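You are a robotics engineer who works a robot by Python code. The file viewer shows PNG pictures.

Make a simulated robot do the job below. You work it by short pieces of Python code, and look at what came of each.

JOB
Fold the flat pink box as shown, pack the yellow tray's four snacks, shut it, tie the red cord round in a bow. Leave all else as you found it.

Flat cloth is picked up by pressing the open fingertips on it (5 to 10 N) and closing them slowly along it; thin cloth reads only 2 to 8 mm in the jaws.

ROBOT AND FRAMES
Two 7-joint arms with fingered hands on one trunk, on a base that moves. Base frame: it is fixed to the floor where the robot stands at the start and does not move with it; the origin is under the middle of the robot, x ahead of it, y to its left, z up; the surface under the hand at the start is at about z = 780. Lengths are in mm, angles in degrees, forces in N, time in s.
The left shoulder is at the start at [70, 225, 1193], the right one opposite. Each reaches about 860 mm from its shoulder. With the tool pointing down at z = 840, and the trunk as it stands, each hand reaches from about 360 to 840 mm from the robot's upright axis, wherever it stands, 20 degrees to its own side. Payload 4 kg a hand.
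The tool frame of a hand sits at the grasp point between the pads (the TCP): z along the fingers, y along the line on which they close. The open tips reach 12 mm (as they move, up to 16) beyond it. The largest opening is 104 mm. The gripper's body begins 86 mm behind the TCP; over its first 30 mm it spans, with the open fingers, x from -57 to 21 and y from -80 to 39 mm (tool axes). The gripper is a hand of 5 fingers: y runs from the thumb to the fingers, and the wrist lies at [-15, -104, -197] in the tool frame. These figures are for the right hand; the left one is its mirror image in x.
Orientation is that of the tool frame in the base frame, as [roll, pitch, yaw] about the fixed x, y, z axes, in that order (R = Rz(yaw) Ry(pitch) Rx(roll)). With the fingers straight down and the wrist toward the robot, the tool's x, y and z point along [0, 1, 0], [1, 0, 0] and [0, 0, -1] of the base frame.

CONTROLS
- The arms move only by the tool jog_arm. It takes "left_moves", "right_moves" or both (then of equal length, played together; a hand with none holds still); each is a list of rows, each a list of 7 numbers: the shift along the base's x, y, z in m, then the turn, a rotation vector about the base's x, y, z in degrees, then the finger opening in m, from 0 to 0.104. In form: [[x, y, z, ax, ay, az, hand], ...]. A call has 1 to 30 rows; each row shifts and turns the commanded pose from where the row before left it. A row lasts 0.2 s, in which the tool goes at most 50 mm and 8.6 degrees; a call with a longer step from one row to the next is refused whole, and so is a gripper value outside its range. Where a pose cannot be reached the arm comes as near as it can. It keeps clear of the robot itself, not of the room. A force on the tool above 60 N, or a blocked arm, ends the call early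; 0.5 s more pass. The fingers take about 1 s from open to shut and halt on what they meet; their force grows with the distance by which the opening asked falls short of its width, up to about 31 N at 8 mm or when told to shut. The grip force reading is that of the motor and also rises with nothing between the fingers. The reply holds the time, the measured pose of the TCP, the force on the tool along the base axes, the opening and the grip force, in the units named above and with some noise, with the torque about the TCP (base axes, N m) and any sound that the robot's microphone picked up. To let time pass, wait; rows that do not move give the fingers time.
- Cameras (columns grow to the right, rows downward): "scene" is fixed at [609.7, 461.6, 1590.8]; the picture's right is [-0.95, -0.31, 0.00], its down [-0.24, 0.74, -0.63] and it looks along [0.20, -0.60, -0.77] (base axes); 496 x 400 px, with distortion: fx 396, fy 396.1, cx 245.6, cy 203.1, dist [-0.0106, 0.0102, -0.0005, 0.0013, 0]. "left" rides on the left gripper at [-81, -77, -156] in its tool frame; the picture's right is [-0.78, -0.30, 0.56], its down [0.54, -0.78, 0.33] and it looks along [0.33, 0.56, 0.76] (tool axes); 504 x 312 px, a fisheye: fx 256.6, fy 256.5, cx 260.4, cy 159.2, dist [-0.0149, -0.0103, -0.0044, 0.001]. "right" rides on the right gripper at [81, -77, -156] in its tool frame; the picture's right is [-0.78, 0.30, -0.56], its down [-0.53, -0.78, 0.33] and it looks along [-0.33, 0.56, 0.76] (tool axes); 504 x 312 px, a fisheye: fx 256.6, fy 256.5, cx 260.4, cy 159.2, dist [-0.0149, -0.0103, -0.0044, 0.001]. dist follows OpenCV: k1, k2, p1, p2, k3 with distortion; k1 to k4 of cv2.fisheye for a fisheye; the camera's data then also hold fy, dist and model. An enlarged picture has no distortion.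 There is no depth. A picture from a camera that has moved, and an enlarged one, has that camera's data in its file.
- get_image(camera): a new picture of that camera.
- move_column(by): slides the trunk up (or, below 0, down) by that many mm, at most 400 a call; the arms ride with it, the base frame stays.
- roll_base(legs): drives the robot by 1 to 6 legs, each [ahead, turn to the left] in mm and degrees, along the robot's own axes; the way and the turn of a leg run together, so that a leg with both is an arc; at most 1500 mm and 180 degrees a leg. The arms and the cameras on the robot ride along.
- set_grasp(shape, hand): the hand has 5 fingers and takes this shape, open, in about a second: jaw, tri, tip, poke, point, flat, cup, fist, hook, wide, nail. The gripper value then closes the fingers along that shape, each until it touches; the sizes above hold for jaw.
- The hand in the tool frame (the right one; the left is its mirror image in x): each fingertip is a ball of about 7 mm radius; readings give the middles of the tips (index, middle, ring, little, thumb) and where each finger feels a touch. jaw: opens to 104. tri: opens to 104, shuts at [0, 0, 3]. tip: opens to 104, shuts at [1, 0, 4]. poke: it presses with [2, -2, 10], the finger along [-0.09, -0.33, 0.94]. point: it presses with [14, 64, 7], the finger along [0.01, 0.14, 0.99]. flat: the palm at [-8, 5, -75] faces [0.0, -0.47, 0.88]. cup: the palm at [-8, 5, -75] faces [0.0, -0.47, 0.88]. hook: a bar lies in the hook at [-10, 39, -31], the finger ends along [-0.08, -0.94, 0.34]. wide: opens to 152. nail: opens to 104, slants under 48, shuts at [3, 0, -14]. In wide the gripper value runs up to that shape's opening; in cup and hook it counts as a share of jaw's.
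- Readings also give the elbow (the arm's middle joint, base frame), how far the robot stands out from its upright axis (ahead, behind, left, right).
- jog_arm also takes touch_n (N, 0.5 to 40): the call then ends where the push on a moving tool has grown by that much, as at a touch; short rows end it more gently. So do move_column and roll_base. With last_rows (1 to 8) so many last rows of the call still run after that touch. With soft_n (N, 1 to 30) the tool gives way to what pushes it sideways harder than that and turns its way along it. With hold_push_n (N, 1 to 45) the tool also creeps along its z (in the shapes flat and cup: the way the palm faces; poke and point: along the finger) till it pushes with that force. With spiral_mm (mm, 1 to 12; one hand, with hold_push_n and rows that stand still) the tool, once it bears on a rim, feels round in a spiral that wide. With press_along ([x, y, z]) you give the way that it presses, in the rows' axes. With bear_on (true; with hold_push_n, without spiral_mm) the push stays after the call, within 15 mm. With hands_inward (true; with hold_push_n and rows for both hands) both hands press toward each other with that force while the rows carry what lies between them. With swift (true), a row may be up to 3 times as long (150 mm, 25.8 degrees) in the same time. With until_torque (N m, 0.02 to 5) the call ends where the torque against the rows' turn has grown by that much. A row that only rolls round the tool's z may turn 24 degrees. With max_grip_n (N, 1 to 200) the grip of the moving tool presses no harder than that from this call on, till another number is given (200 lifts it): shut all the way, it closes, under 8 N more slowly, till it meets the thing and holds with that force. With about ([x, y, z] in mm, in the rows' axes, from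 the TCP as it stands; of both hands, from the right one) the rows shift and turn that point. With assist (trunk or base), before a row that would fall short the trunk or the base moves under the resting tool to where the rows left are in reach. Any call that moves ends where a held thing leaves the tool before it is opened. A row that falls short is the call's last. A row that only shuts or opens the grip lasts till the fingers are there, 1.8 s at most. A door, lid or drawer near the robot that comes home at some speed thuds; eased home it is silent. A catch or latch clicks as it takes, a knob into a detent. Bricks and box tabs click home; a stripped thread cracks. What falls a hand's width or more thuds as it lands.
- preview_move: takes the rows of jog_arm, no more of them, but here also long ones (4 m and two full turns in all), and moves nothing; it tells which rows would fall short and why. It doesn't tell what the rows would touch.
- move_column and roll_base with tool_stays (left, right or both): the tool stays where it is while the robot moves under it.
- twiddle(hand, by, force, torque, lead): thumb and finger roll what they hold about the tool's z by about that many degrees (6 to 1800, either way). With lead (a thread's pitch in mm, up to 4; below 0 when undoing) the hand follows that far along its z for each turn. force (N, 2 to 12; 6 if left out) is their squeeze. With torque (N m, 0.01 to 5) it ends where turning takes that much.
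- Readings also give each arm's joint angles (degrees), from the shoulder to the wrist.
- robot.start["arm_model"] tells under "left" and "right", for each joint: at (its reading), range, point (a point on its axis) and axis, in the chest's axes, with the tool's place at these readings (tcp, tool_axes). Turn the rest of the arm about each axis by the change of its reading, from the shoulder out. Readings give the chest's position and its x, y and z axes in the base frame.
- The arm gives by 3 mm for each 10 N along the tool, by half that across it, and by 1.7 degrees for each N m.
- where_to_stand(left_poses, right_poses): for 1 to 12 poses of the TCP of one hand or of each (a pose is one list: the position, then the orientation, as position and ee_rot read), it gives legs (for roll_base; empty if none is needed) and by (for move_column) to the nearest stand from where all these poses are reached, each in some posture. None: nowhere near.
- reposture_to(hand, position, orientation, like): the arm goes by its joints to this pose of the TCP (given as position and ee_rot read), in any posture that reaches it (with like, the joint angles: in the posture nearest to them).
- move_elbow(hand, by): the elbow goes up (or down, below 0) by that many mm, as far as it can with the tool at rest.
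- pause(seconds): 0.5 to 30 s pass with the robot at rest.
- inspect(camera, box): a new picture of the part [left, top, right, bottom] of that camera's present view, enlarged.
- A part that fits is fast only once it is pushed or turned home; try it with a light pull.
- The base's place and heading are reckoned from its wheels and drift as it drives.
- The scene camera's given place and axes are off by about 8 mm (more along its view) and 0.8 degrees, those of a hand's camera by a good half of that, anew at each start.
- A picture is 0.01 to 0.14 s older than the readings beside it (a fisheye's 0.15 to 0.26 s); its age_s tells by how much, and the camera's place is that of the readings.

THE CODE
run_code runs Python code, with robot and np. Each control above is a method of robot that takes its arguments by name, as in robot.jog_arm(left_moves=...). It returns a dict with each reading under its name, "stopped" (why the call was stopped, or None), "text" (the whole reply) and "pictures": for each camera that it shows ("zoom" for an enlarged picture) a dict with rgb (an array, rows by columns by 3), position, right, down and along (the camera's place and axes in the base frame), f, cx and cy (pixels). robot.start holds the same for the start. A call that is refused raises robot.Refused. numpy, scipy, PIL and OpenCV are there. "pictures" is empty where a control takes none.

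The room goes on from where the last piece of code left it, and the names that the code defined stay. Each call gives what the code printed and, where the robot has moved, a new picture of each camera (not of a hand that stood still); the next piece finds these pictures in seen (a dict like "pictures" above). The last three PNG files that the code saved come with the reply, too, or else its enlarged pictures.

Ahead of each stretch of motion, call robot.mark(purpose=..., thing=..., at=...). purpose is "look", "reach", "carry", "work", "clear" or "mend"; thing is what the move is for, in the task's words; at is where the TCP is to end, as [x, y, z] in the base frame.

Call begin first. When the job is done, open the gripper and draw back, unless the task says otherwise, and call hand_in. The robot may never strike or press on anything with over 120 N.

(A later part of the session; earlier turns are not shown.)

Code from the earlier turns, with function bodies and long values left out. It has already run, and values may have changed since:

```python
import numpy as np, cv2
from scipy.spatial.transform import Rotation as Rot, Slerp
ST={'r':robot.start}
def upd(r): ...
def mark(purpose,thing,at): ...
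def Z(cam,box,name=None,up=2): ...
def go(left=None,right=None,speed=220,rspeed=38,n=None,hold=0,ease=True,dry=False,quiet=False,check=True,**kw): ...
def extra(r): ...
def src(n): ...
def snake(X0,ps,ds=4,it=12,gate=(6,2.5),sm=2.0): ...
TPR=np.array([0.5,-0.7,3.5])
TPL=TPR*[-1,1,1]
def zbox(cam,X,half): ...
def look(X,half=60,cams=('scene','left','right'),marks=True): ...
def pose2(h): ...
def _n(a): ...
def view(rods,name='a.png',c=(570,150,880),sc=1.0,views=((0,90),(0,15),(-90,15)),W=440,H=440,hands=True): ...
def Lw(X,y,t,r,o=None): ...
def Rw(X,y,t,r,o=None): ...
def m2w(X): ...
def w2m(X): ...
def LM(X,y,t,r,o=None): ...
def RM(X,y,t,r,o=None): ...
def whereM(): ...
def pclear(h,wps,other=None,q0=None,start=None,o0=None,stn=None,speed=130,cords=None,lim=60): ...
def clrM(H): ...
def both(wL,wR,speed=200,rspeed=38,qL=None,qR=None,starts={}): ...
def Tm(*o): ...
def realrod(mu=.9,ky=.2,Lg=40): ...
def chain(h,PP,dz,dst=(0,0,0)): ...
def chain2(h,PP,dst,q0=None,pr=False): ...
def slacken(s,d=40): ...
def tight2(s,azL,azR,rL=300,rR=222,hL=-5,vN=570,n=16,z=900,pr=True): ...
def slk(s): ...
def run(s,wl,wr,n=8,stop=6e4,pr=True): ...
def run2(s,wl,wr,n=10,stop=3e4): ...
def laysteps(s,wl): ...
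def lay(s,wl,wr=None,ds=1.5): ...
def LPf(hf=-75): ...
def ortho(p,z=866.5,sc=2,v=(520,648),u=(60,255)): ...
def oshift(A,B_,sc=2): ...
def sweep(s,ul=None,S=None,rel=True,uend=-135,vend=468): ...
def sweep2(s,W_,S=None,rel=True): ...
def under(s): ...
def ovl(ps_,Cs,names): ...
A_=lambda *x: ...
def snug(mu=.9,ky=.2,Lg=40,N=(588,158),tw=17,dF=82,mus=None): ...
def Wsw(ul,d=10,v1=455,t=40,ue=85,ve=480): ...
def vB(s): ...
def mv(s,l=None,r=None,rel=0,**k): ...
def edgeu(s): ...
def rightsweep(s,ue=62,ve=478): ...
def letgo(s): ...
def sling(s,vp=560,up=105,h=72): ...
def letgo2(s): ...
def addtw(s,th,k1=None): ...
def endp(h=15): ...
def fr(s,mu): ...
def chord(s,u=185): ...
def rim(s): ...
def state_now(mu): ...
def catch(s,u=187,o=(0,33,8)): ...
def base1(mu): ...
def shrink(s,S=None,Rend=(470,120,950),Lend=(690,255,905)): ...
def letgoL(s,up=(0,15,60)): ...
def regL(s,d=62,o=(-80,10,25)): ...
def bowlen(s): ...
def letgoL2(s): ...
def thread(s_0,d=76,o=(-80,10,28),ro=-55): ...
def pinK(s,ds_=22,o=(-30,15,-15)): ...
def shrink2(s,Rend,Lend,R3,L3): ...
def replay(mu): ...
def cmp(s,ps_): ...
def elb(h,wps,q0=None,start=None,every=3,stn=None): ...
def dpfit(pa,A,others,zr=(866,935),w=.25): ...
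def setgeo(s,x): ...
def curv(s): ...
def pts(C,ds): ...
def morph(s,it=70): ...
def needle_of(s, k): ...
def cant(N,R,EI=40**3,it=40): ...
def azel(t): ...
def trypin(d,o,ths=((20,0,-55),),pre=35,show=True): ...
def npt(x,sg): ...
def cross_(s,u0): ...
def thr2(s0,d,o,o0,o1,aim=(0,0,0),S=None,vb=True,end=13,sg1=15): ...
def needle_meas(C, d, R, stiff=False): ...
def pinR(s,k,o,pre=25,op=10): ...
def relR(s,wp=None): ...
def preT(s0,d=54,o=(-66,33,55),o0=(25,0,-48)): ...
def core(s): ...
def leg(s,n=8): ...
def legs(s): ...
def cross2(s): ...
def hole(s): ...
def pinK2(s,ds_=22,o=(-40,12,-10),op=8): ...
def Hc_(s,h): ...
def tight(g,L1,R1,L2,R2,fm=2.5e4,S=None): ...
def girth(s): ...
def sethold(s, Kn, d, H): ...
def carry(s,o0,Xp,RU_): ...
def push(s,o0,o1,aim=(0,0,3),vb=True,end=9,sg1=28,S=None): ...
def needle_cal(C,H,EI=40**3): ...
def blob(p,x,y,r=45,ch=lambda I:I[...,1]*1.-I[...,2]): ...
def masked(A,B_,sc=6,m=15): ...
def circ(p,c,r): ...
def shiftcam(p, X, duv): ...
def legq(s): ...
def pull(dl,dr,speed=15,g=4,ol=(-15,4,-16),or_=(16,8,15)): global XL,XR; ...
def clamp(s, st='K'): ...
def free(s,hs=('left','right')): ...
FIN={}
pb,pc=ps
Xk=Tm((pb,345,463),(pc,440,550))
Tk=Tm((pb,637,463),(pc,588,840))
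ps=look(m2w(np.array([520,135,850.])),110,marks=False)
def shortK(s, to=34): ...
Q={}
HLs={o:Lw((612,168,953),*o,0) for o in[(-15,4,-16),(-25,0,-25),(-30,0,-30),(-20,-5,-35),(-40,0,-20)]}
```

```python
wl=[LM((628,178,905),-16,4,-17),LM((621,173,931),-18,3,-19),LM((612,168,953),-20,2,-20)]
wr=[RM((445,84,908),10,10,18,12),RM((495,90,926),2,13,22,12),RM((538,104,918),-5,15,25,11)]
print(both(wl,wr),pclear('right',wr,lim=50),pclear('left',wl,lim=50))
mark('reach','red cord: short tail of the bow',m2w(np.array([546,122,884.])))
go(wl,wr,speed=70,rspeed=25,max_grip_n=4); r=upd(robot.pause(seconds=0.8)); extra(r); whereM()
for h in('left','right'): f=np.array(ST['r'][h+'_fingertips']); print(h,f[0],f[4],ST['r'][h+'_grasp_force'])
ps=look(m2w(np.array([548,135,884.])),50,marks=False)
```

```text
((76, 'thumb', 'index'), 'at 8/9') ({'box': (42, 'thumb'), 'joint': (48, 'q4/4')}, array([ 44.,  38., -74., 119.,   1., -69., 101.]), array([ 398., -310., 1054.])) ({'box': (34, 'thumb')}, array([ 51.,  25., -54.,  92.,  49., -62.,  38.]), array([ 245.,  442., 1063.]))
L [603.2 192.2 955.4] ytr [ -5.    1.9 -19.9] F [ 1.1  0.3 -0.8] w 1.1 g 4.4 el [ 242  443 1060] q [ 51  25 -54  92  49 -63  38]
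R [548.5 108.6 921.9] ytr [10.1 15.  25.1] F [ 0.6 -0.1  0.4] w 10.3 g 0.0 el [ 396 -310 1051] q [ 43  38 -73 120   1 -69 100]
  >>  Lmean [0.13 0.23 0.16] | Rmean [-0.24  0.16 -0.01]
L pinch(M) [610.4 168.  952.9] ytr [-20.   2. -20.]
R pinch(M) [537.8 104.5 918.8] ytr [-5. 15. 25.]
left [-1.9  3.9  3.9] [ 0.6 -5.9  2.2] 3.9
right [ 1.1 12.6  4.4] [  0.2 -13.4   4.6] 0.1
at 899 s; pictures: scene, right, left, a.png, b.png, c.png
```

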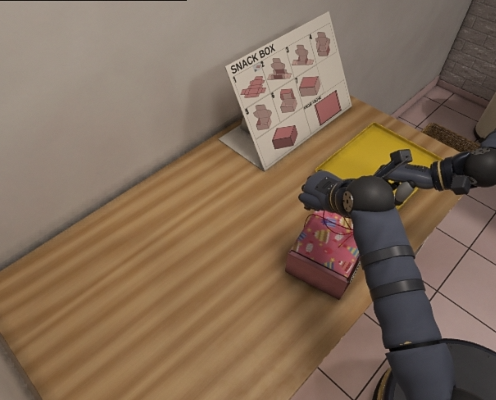

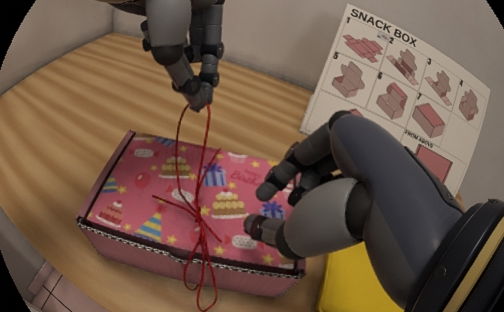

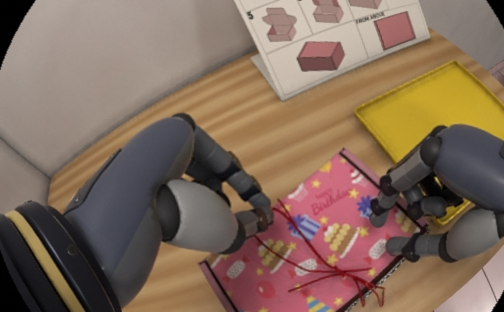

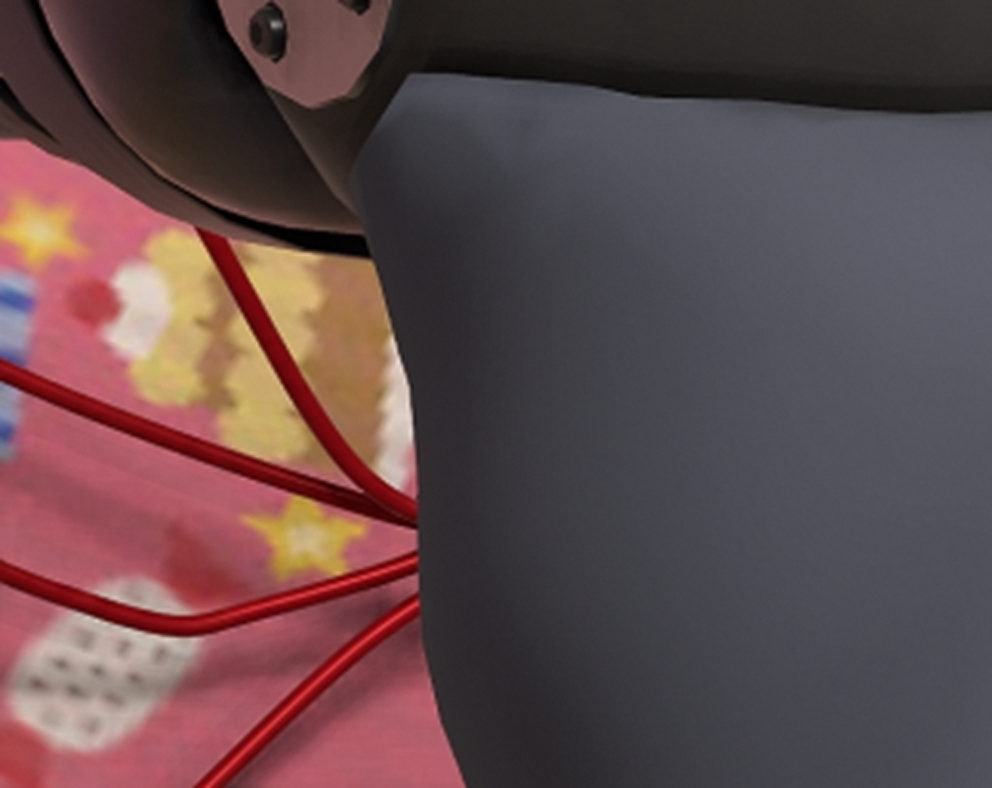

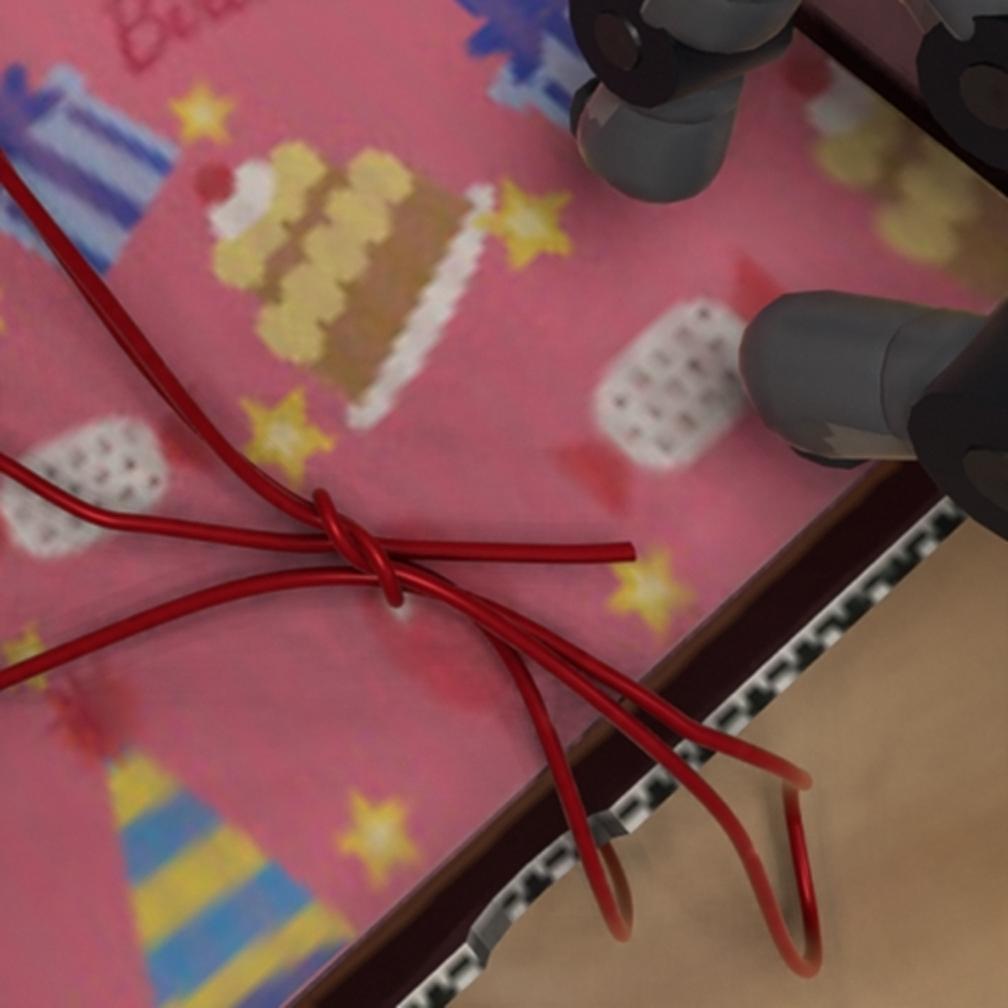

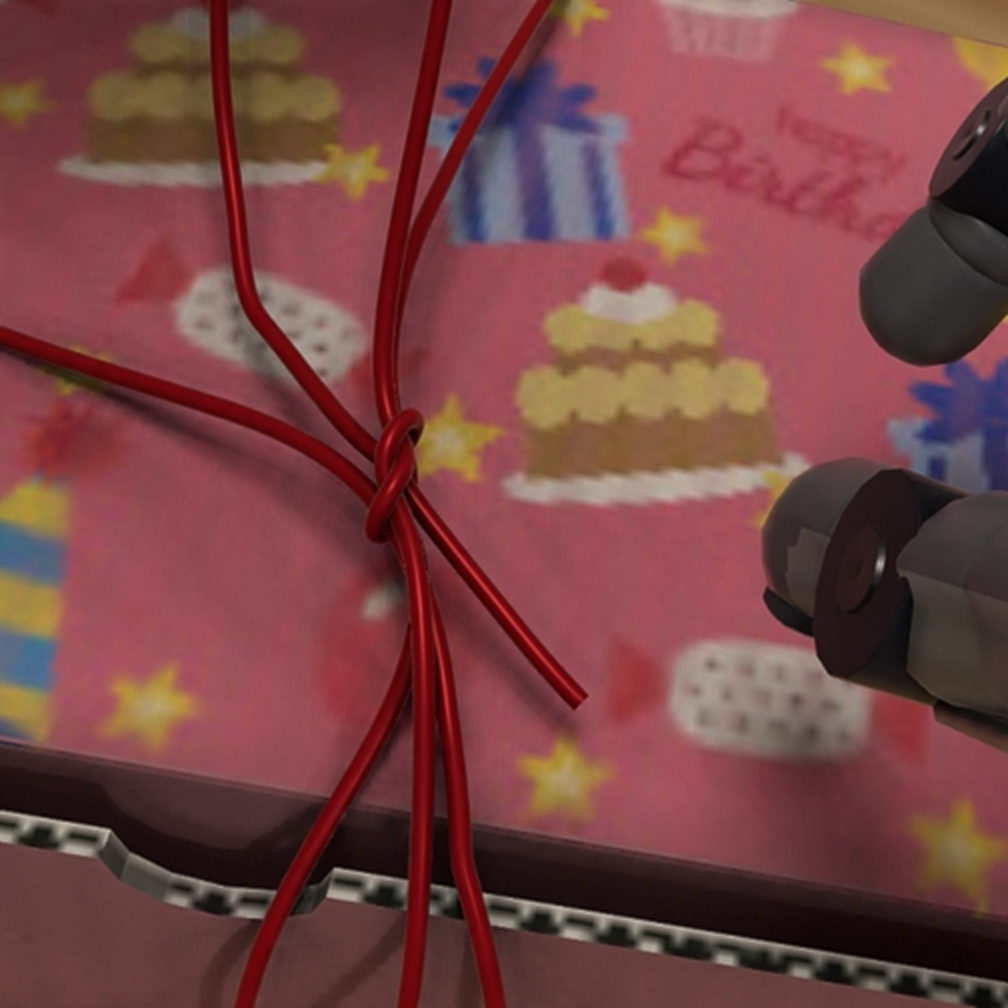

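```python
pa,pb,pc=ps
Xk=Tm((pb,358,547),(pc,395,478)); print('K tip'); Tk=Tm((pb,634,551),(pc,582,701)); print(_n(Tk-Xk))
print('star'); Tm((pb,650,592),(pc,563,780)); Tm((pb,286,437),(pc,452,440))
CT=snake(np.array([Tk,Xk+(Tk-Xk)*.2+[0,0,-1.5]]),[pb,pc],ds=3,gate=(3,1.5),sm=2); print(w2m(CT).round(1))
ovl([pb,pc],[CT],['b.png','c.png'])
```

```text
[544. 150. 883.] [0.1 0.1]
K tip
[526. 126. 878.] [0.2 0.2]
30.605162629245264
star
[522. 126. 869.] [0.1 0.1]
[560. 147. 868.] [0.1 0.1]
len 24 seen [9 9] of 9 rms [0.13 0.16]
[[525.9 125.9 878.9]
 [527.7 128.3 879. ]
 [529.6 130.7 879.1]
 [531.4 133.1 879.3]
 [533.2 135.5 879.5]
 [535.  138.  879.8]
 [536.8 140.4 880.3]
 [538.6 142.9 880.8]
 [540.3 145.4 881.4]]
at 899 s; pictures: b.png, c.png
```

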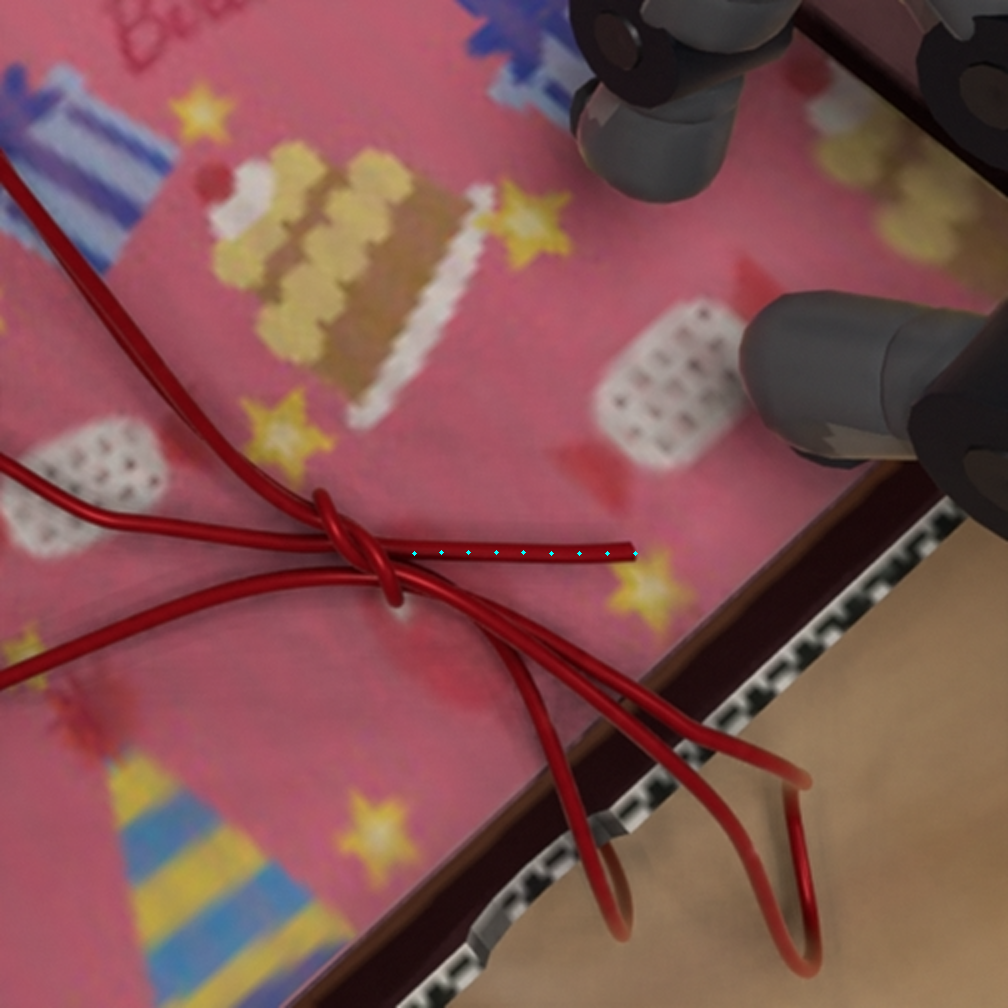

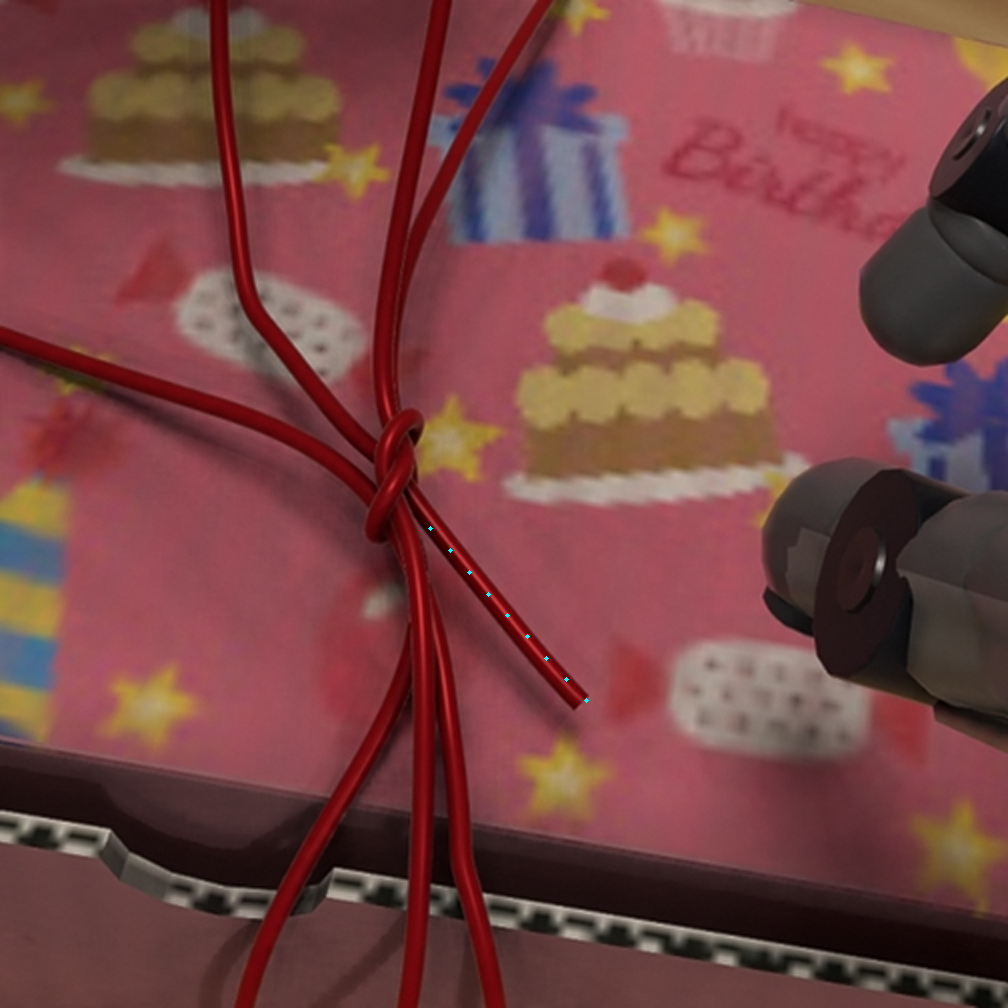

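```python
for n in ['look','H2','Tm','snake','deep','nudge','grip','go','LM','RM','pull','whereM','HM','mark','settle','pclear','rel_tool','ovl','pts']:
    try:
        src(n)
    except Exception as e:
        print(n,'ERR',e)
    print('-----')
```

```text
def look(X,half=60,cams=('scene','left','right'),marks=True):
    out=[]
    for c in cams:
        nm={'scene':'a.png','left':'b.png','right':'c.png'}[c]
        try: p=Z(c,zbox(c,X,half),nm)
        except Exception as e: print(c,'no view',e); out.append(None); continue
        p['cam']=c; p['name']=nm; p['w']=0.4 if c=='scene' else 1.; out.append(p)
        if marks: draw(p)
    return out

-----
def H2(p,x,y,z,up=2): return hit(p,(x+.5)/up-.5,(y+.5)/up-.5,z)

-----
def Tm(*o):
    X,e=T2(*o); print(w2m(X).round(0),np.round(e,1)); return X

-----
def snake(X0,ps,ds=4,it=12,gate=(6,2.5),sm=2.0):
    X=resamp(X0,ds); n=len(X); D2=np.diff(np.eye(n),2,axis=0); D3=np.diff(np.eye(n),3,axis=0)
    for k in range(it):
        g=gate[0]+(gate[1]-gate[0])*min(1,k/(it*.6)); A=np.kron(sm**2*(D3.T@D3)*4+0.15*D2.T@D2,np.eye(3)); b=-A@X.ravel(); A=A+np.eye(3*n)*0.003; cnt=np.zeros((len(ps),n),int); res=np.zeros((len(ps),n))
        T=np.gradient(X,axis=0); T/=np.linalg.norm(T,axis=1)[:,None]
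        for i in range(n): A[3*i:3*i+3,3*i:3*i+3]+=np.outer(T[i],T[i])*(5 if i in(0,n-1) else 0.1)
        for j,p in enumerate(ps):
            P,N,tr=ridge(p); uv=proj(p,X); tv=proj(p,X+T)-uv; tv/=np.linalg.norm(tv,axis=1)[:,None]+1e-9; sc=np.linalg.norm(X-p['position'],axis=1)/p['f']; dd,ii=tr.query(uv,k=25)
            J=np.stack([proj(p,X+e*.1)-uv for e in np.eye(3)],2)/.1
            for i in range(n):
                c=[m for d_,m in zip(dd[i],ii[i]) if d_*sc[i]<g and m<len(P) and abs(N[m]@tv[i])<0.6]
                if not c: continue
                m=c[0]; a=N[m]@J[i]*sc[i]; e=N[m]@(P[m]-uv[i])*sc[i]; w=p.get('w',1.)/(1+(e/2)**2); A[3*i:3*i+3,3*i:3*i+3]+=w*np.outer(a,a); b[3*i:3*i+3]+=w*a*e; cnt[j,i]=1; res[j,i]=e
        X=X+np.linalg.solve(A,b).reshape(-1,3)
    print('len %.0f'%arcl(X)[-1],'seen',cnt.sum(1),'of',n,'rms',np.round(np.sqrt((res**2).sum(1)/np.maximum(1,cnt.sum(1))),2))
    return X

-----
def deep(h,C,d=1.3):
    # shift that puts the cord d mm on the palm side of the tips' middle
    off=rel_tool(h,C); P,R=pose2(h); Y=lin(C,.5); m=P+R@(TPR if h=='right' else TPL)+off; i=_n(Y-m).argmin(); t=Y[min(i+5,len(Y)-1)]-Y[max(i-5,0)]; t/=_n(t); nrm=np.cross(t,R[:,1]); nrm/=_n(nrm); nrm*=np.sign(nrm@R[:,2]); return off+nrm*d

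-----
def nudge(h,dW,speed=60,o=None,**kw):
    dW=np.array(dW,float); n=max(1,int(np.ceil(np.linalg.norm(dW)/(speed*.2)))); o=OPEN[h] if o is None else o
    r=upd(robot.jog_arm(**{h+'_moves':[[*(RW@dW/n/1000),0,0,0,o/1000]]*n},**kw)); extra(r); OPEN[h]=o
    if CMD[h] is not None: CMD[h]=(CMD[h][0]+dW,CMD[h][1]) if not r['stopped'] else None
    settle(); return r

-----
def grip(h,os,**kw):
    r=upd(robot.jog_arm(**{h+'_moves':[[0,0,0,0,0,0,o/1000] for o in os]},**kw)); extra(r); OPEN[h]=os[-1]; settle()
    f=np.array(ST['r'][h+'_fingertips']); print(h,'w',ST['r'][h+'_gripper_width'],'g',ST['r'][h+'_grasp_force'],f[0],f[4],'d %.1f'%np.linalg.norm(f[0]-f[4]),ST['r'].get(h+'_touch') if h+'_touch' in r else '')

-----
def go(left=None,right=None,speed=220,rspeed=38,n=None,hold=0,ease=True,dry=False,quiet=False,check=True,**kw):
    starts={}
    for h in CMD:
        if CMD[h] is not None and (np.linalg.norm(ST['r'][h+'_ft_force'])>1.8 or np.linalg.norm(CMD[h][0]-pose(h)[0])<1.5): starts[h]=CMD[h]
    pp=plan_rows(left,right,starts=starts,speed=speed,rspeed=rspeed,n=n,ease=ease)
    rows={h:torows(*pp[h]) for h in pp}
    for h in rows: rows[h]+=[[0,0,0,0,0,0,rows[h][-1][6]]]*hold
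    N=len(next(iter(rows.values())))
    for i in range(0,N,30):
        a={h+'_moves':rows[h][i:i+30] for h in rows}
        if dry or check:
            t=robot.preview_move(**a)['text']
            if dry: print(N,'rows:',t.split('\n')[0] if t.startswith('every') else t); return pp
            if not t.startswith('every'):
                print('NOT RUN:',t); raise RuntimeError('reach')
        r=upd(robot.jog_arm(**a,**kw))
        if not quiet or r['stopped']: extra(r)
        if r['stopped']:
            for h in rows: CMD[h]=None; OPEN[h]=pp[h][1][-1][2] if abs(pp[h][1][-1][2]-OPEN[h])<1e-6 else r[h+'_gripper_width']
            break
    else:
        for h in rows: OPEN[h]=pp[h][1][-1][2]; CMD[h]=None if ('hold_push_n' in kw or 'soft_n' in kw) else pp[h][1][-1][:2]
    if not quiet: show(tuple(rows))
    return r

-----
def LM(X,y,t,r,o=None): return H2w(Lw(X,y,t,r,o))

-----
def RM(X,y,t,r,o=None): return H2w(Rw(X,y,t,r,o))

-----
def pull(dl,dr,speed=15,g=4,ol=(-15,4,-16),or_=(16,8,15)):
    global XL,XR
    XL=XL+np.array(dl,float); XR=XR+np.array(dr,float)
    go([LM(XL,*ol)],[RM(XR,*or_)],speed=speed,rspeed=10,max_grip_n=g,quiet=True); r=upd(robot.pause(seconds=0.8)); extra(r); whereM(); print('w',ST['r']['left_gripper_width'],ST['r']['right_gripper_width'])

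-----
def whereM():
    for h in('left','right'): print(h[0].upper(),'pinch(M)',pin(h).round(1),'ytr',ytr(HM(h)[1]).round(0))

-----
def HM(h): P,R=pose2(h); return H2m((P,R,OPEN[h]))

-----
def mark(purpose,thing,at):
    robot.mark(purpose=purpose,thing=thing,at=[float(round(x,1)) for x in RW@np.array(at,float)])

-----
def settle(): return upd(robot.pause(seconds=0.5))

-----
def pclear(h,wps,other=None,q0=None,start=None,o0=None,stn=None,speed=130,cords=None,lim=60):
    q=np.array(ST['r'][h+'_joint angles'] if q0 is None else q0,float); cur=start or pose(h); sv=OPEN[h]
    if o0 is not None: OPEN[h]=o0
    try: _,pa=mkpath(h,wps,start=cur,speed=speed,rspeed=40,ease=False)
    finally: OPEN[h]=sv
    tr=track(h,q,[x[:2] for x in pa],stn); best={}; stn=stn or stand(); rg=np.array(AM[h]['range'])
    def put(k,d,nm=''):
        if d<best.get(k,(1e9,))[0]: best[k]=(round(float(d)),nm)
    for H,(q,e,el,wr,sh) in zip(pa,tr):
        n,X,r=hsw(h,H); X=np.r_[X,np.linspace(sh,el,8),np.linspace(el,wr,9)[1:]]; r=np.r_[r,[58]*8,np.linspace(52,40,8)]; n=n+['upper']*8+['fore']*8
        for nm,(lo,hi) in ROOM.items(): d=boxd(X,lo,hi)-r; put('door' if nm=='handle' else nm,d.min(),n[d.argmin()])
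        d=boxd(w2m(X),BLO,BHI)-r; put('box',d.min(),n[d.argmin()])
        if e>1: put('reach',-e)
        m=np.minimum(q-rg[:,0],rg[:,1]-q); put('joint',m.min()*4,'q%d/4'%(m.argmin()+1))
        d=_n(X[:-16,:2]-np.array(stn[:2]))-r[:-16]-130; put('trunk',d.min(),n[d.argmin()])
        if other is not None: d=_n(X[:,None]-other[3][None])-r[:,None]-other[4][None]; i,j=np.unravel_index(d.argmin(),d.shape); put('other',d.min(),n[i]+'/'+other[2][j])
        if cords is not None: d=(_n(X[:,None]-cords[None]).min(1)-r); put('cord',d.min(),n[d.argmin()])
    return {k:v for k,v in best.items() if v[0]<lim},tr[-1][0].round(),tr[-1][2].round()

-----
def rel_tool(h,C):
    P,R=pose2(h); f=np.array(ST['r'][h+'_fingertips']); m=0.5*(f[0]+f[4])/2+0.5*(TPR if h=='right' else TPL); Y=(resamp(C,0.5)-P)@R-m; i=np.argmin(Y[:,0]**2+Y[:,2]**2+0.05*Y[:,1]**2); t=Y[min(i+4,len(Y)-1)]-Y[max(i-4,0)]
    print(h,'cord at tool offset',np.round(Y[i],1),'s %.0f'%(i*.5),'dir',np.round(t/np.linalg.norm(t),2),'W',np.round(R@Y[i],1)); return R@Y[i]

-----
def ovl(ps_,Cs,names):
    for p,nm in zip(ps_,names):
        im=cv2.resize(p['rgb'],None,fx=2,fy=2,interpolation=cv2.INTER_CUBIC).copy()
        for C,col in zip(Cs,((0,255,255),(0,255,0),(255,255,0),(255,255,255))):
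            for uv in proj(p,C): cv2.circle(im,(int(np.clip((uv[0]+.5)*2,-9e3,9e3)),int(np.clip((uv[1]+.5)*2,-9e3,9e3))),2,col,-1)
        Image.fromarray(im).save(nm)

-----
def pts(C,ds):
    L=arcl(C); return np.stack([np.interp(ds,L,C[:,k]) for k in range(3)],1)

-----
at 899 s; pictures: none, as the robot has not moved
```

```python
whereM()
pa,pb,pc=look(m2w(np.array([535,135,880.])),70,marks=False)
print(w2m(CT).round(1))
```

```text
L pinch(M) [610.4 168.  952.9] ytr [-20.   2. -20.]
R pinch(M) [537.8 104.5 918.8] ytr [-5. 15. 25.]
[[525.9 125.9 878.9]
 [527.7 128.3 879. ]
 [529.6 130.7 879.1]
 [531.4 133.1 879.3]
 [533.2 135.5 879.5]
 [535.  138.  879.8]
 [536.8 140.4 880.3]
 [538.6 142.9 880.8]
 [540.3 145.4 881.4]]
at 899 s; pictures: a.png, b.png, c.png
```

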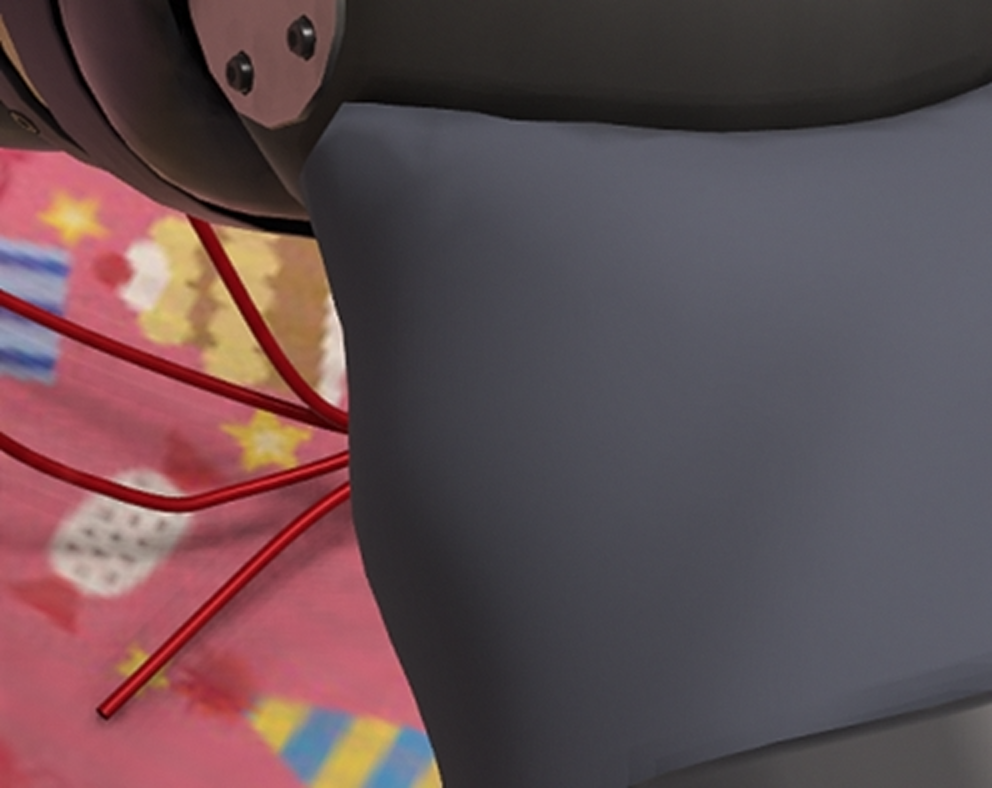

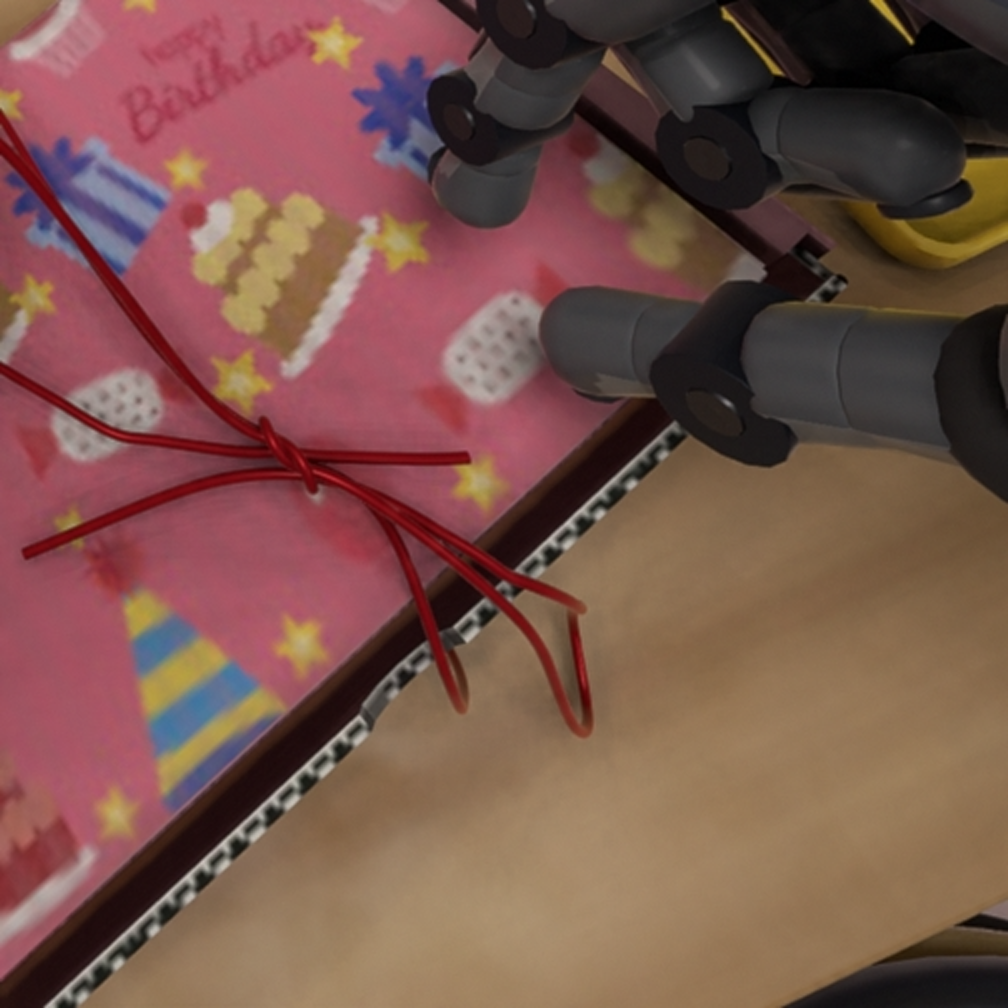

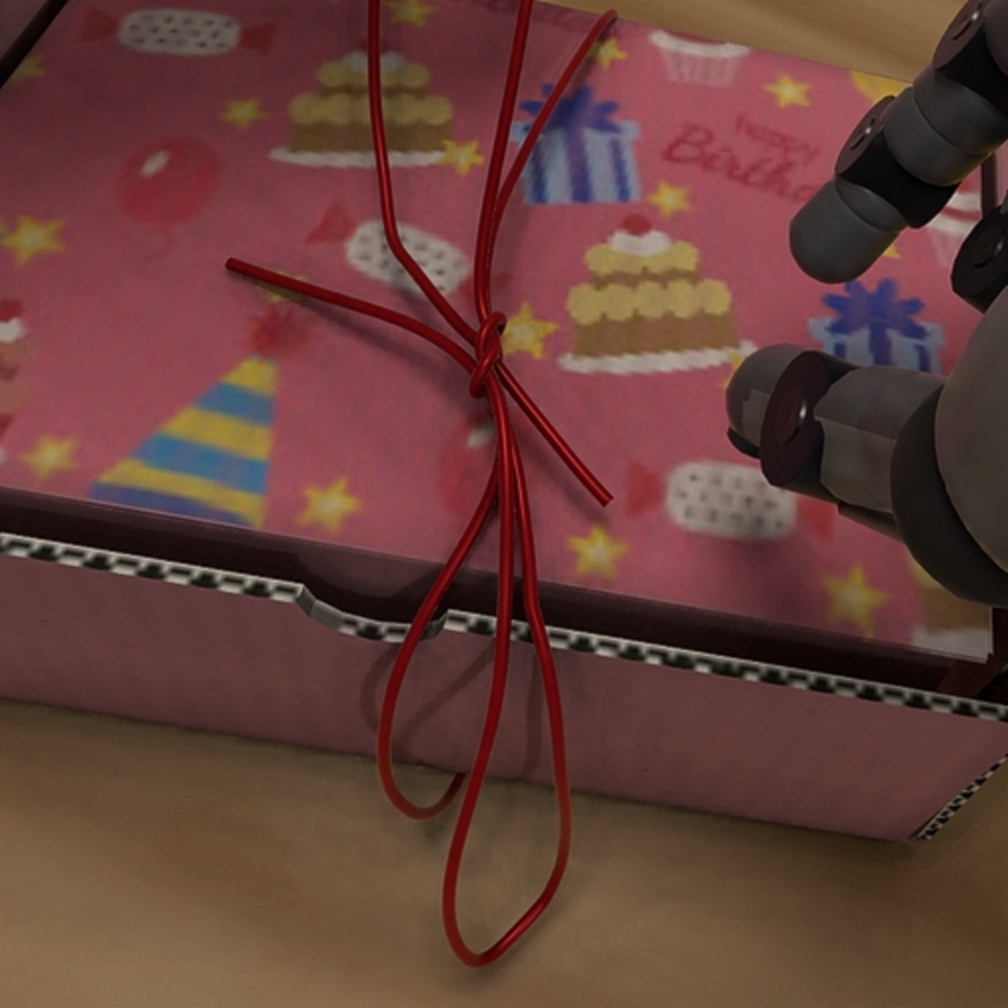

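```python
src('T2'); src('dpfit'); src('Lw'); src('Rw'); src('hsw'); src('clrM')
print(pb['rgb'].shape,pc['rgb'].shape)
A0=Tm((pb,320,472),(pc,492,395))
A1=Tm((pb,512,578),(pc,535,612))
A2=Tm((pb,587,735),(pc,478,962))
A3=Tm((pb,466,458),(pc,608,502))
A4=Tm((pb,25,553),(pc,229,263))
A5=Tm((pb,462,710),(pc,420,816))
```

```text
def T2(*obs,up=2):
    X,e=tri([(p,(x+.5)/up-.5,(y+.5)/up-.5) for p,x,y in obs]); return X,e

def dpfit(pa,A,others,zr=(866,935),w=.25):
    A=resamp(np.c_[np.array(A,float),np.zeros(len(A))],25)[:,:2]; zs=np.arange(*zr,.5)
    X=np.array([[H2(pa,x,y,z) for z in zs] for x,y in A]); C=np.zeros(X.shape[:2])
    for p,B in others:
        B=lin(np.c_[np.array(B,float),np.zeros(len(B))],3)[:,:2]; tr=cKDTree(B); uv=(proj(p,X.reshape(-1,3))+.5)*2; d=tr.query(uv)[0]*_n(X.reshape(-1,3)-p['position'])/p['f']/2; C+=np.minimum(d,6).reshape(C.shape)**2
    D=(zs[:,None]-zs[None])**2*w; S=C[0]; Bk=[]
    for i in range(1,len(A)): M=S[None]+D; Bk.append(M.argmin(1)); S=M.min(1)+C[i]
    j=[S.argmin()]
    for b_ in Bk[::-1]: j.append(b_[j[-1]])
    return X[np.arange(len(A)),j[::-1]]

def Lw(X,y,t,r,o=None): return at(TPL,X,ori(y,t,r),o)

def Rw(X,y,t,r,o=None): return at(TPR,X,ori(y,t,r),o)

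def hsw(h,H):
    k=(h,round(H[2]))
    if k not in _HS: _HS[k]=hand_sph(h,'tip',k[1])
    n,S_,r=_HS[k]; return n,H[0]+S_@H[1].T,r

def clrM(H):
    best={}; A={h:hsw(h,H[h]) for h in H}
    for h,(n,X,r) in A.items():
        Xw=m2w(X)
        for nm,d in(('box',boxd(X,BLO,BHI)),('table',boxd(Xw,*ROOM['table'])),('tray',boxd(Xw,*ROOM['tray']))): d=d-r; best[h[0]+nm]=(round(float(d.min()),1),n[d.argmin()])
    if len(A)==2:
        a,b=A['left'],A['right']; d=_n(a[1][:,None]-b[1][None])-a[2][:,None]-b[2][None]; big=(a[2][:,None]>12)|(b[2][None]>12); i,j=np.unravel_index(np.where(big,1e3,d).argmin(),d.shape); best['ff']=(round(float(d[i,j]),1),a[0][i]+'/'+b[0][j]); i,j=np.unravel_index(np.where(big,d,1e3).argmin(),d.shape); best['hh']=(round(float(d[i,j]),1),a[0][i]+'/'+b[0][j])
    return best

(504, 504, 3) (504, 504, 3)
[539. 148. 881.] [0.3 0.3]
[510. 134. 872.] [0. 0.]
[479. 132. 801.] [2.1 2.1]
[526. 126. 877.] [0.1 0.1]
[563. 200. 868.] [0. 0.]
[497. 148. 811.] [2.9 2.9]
at 899 s; pictures: none, as the robot has not moved
```

```python
FA=dpfit(pc,[(497,395),(512,450),(520,520),(527,580),(537,615),(555,690),(566,780),(566,850),(548,900),(500,952),(478,963)],[(pb,[(322,472),(370,495),(420,525),(470,552),(512,578),(560,597),(583,607),(575,620),(582,680),(588,720),(585,736)])],zr=(790,890))
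FB=dpfit(pc,[(494,395),(503,450),(506,520),(505,600),(500,700),(485,770),(462,840),(449,900),(455,945),(478,963)],[(pb,[(320,475),(370,500),(420,535),(470,573),(515,612),(545,660),(562,705),(575,730),(585,736)])],zr=(790,890))
BF=dpfit(pc,[(492,398),(499,450),(494,495),(470,545),(440,595),(410,650),(388,710),(384,770),(398,805),(420,817),(445,803),(462,775)],[(pb,[(320,478),(360,497),(385,520),(405,565),(425,620),(443,670),(455,703),(463,709),(466,690),(458,660),(448,650)])],zr=(778,890))
FA=snake(FA,[pb,pc],ds=5,gate=(3,1.5)); FB=snake(FB,[pb,pc],ds=5,gate=(3,1.5)); BF=snake(BF,[pb,pc],ds=5,gate=(3,1.5))
for C in (FA,FB,BF): print(w2m(C)[::2].round(1).tolist())
ovl([pb,pc],[FA,FB,BF,CT],['b.png','c.png'])
```

```text
len 124 seen [26 26] of 26 rms [0.22 0.23]
len 109 seen [22 22] of 22 rms [0.25 0.2 ]
len 113 seen [23 23] of 23 rms [0.45 0.24]
Traceback (most recent call last):
  File "code583", line 5, in <module>
    for C in (FA,FB,BF): print(w2m(C)[::2].round(1).tolist())
                               ~~~^^^
  File "code390", line 4, in w2m
    def w2m(X): return (np.array(X,float)-BF['c'])@RzB()+[583,157,0]
                                          ~~^^^^^
IndexError: only integers, slices (`:`), ellipsis (`...`), numpy.newaxis (`None`) and integer or boolean arrays are valid indices
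at 899 s; pictures: none, as the robot has not moved
```

```python
BANDF=BF
src('RzB'); src('m2w'); src('H2m'); src('H2w'); src('pin')
import gc
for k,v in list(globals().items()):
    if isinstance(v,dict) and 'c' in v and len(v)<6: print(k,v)
print(CT.round(3)); print(pose2('left'),pose2('right'))
```

```text
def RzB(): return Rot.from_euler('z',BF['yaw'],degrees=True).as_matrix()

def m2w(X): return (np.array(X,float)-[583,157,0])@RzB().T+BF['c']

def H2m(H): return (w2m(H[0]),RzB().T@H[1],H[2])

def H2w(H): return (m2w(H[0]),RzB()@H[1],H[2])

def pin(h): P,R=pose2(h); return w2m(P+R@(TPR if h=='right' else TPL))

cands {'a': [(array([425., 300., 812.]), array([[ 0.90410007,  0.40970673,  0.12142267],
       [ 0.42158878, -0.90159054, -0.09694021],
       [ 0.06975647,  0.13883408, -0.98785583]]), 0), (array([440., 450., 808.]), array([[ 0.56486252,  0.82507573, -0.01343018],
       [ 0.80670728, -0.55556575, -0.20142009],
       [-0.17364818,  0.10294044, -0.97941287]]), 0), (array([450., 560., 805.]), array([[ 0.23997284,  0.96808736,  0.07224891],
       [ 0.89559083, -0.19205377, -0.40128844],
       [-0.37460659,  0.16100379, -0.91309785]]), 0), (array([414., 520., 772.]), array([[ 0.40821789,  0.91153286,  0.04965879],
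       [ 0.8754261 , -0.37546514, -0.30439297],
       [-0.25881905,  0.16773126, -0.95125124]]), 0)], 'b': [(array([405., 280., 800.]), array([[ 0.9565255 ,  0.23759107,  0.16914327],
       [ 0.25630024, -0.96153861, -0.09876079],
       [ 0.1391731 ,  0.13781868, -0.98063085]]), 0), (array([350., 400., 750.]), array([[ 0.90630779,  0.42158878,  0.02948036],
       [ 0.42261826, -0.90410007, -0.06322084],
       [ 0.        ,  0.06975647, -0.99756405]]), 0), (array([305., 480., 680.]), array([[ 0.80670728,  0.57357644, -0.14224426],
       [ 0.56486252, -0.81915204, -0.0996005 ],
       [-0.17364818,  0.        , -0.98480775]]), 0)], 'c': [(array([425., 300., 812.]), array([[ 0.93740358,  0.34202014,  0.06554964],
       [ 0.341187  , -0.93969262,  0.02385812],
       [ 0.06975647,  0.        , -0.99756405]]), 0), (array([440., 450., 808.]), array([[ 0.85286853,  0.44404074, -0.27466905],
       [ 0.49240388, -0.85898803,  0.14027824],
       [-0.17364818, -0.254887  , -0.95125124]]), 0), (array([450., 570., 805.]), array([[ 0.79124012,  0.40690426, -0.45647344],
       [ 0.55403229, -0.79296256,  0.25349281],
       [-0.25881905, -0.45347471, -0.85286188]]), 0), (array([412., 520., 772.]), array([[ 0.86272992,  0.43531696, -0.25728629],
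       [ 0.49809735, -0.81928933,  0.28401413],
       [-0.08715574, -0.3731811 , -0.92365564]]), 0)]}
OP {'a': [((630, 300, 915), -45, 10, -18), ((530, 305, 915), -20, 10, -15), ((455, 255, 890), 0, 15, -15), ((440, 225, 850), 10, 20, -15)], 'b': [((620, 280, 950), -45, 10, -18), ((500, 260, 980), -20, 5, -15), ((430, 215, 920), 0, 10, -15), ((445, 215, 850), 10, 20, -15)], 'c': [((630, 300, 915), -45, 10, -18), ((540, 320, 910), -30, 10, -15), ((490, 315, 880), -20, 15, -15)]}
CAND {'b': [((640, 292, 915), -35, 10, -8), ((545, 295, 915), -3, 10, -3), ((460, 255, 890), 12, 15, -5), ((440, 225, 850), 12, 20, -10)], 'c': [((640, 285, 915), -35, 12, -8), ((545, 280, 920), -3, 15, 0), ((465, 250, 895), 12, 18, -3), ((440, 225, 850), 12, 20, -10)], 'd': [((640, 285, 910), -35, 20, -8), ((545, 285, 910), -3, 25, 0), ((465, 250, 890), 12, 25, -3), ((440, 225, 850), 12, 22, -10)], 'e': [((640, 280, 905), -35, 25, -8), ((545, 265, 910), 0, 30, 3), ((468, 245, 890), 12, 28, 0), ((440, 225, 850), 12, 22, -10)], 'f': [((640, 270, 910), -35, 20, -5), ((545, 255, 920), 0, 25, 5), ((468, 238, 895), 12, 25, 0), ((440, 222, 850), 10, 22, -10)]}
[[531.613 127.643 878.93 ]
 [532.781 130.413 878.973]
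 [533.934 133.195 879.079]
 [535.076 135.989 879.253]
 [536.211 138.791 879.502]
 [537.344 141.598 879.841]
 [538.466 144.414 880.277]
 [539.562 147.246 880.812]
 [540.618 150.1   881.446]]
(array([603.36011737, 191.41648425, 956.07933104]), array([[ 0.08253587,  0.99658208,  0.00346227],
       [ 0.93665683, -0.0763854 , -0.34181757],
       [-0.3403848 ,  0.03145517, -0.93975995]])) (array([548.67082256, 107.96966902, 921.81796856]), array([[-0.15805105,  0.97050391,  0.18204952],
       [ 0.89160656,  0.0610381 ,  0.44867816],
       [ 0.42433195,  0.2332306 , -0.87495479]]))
at 899 s; pictures: none, as the robot has not moved
```

```python
Mk=np.array([[525.9,125.9],[527.7,128.3],[529.6,130.7],[531.4,133.1],[533.2,135.5],[535.,138.],[536.8,140.4],[538.6,142.9],[540.3,145.4],[610.4,168.],[537.8,104.5]])
PL_,RL_=pose2('left'); PR_,RR_=pose2('right')
Wk=np.r_[CT[:,:2],[(PL_+RL_@TPL)[:2]],[(PR_+RR_@TPR)[:2]]]
a_=Mk-Mk.mean(0); b_=Wk-Wk.mean(0)
yaw_=np.degrees(np.arctan2((a_[:,0]*b_[:,1]-a_[:,1]*b_[:,0]).sum(),(a_*b_).sum()))
R2=Rot.from_euler('z',yaw_,degrees=True).as_matrix()
c_=np.r_[Wk.mean(0),0]-(np.r_[Mk.mean(0),0]-[583,157,0])@R2.T
print(yaw_,c_)
BF={'yaw':float(yaw_),'c':c_}
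print((w2m(np.c_[Wk,np.zeros(len(Wk))])[:,:2]-Mk).round(2).tolist()); whereM()
for C in (FA,FB,BANDF): print(w2m(C)[::2].round(1).tolist())
ovl([pb,pc],[FA,FB,BANDF,CT],['b.png','c.png'])
```

```text
14.715940280639094 [578.93408432 172.20031996   0.        ]
[[0.01, 0.03], [0.05, 0.01], [-0.03, 0.01], [-0.02, 0.02], [-0.01, 0.04], [0.0, -0.03], [0.0, 0.0], [-0.02, -0.03], [0.03, -0.04], [-0.01, 0.01], [-0.0, 0.0]]
L pinch(M) [610.4 168.  952.9] ytr [-20.   2. -20.]
R pinch(M) [537.8 104.5 918.8] ytr [-5. 15. 25.]
[[540.1, 147.2, 879.8], [529.6, 142.9, 878.6], [520.7, 138.8, 875.3], [513.4, 134.9, 870.1], [507.8, 131.4, 863.0], [503.8, 128.1, 854.2], [501.1, 125.5, 844.2], [499.2, 123.3, 833.4], [497.7, 121.4, 822.7], [496.3, 120.1, 812.7], [494.1, 120.0, 804.1], [490.5, 121.9, 797.5], [485.2, 126.3, 793.2]]
[[537.4, 147.5, 885.1], [529.2, 143.5, 882.1], [520.9, 140.6, 877.7], [512.9, 138.5, 872.0], [505.7, 137.1, 865.0], [499.4, 136.6, 856.7], [494.1, 137.0, 847.6], [489.6, 137.6, 837.8], [485.7, 137.7, 827.7], [482.8, 136.7, 817.4], [480.9, 134.4, 807.0]]
[[536.7, 145.6, 883.7], [529.1, 144.5, 879.6], [521.6, 145.8, 874.3], [514.5, 148.4, 867.7], [508.1, 150.9, 859.9], [503.2, 152.4, 851.0], [499.9, 152.8, 841.1], [498.3, 152.3, 830.7], [498.0, 150.7, 820.1], [498.9, 148.1, 809.6], [501.2, 145.6, 799.3], [505.3, 144.1, 789.0]]
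at 899 s; pictures: b.png, c.png
```

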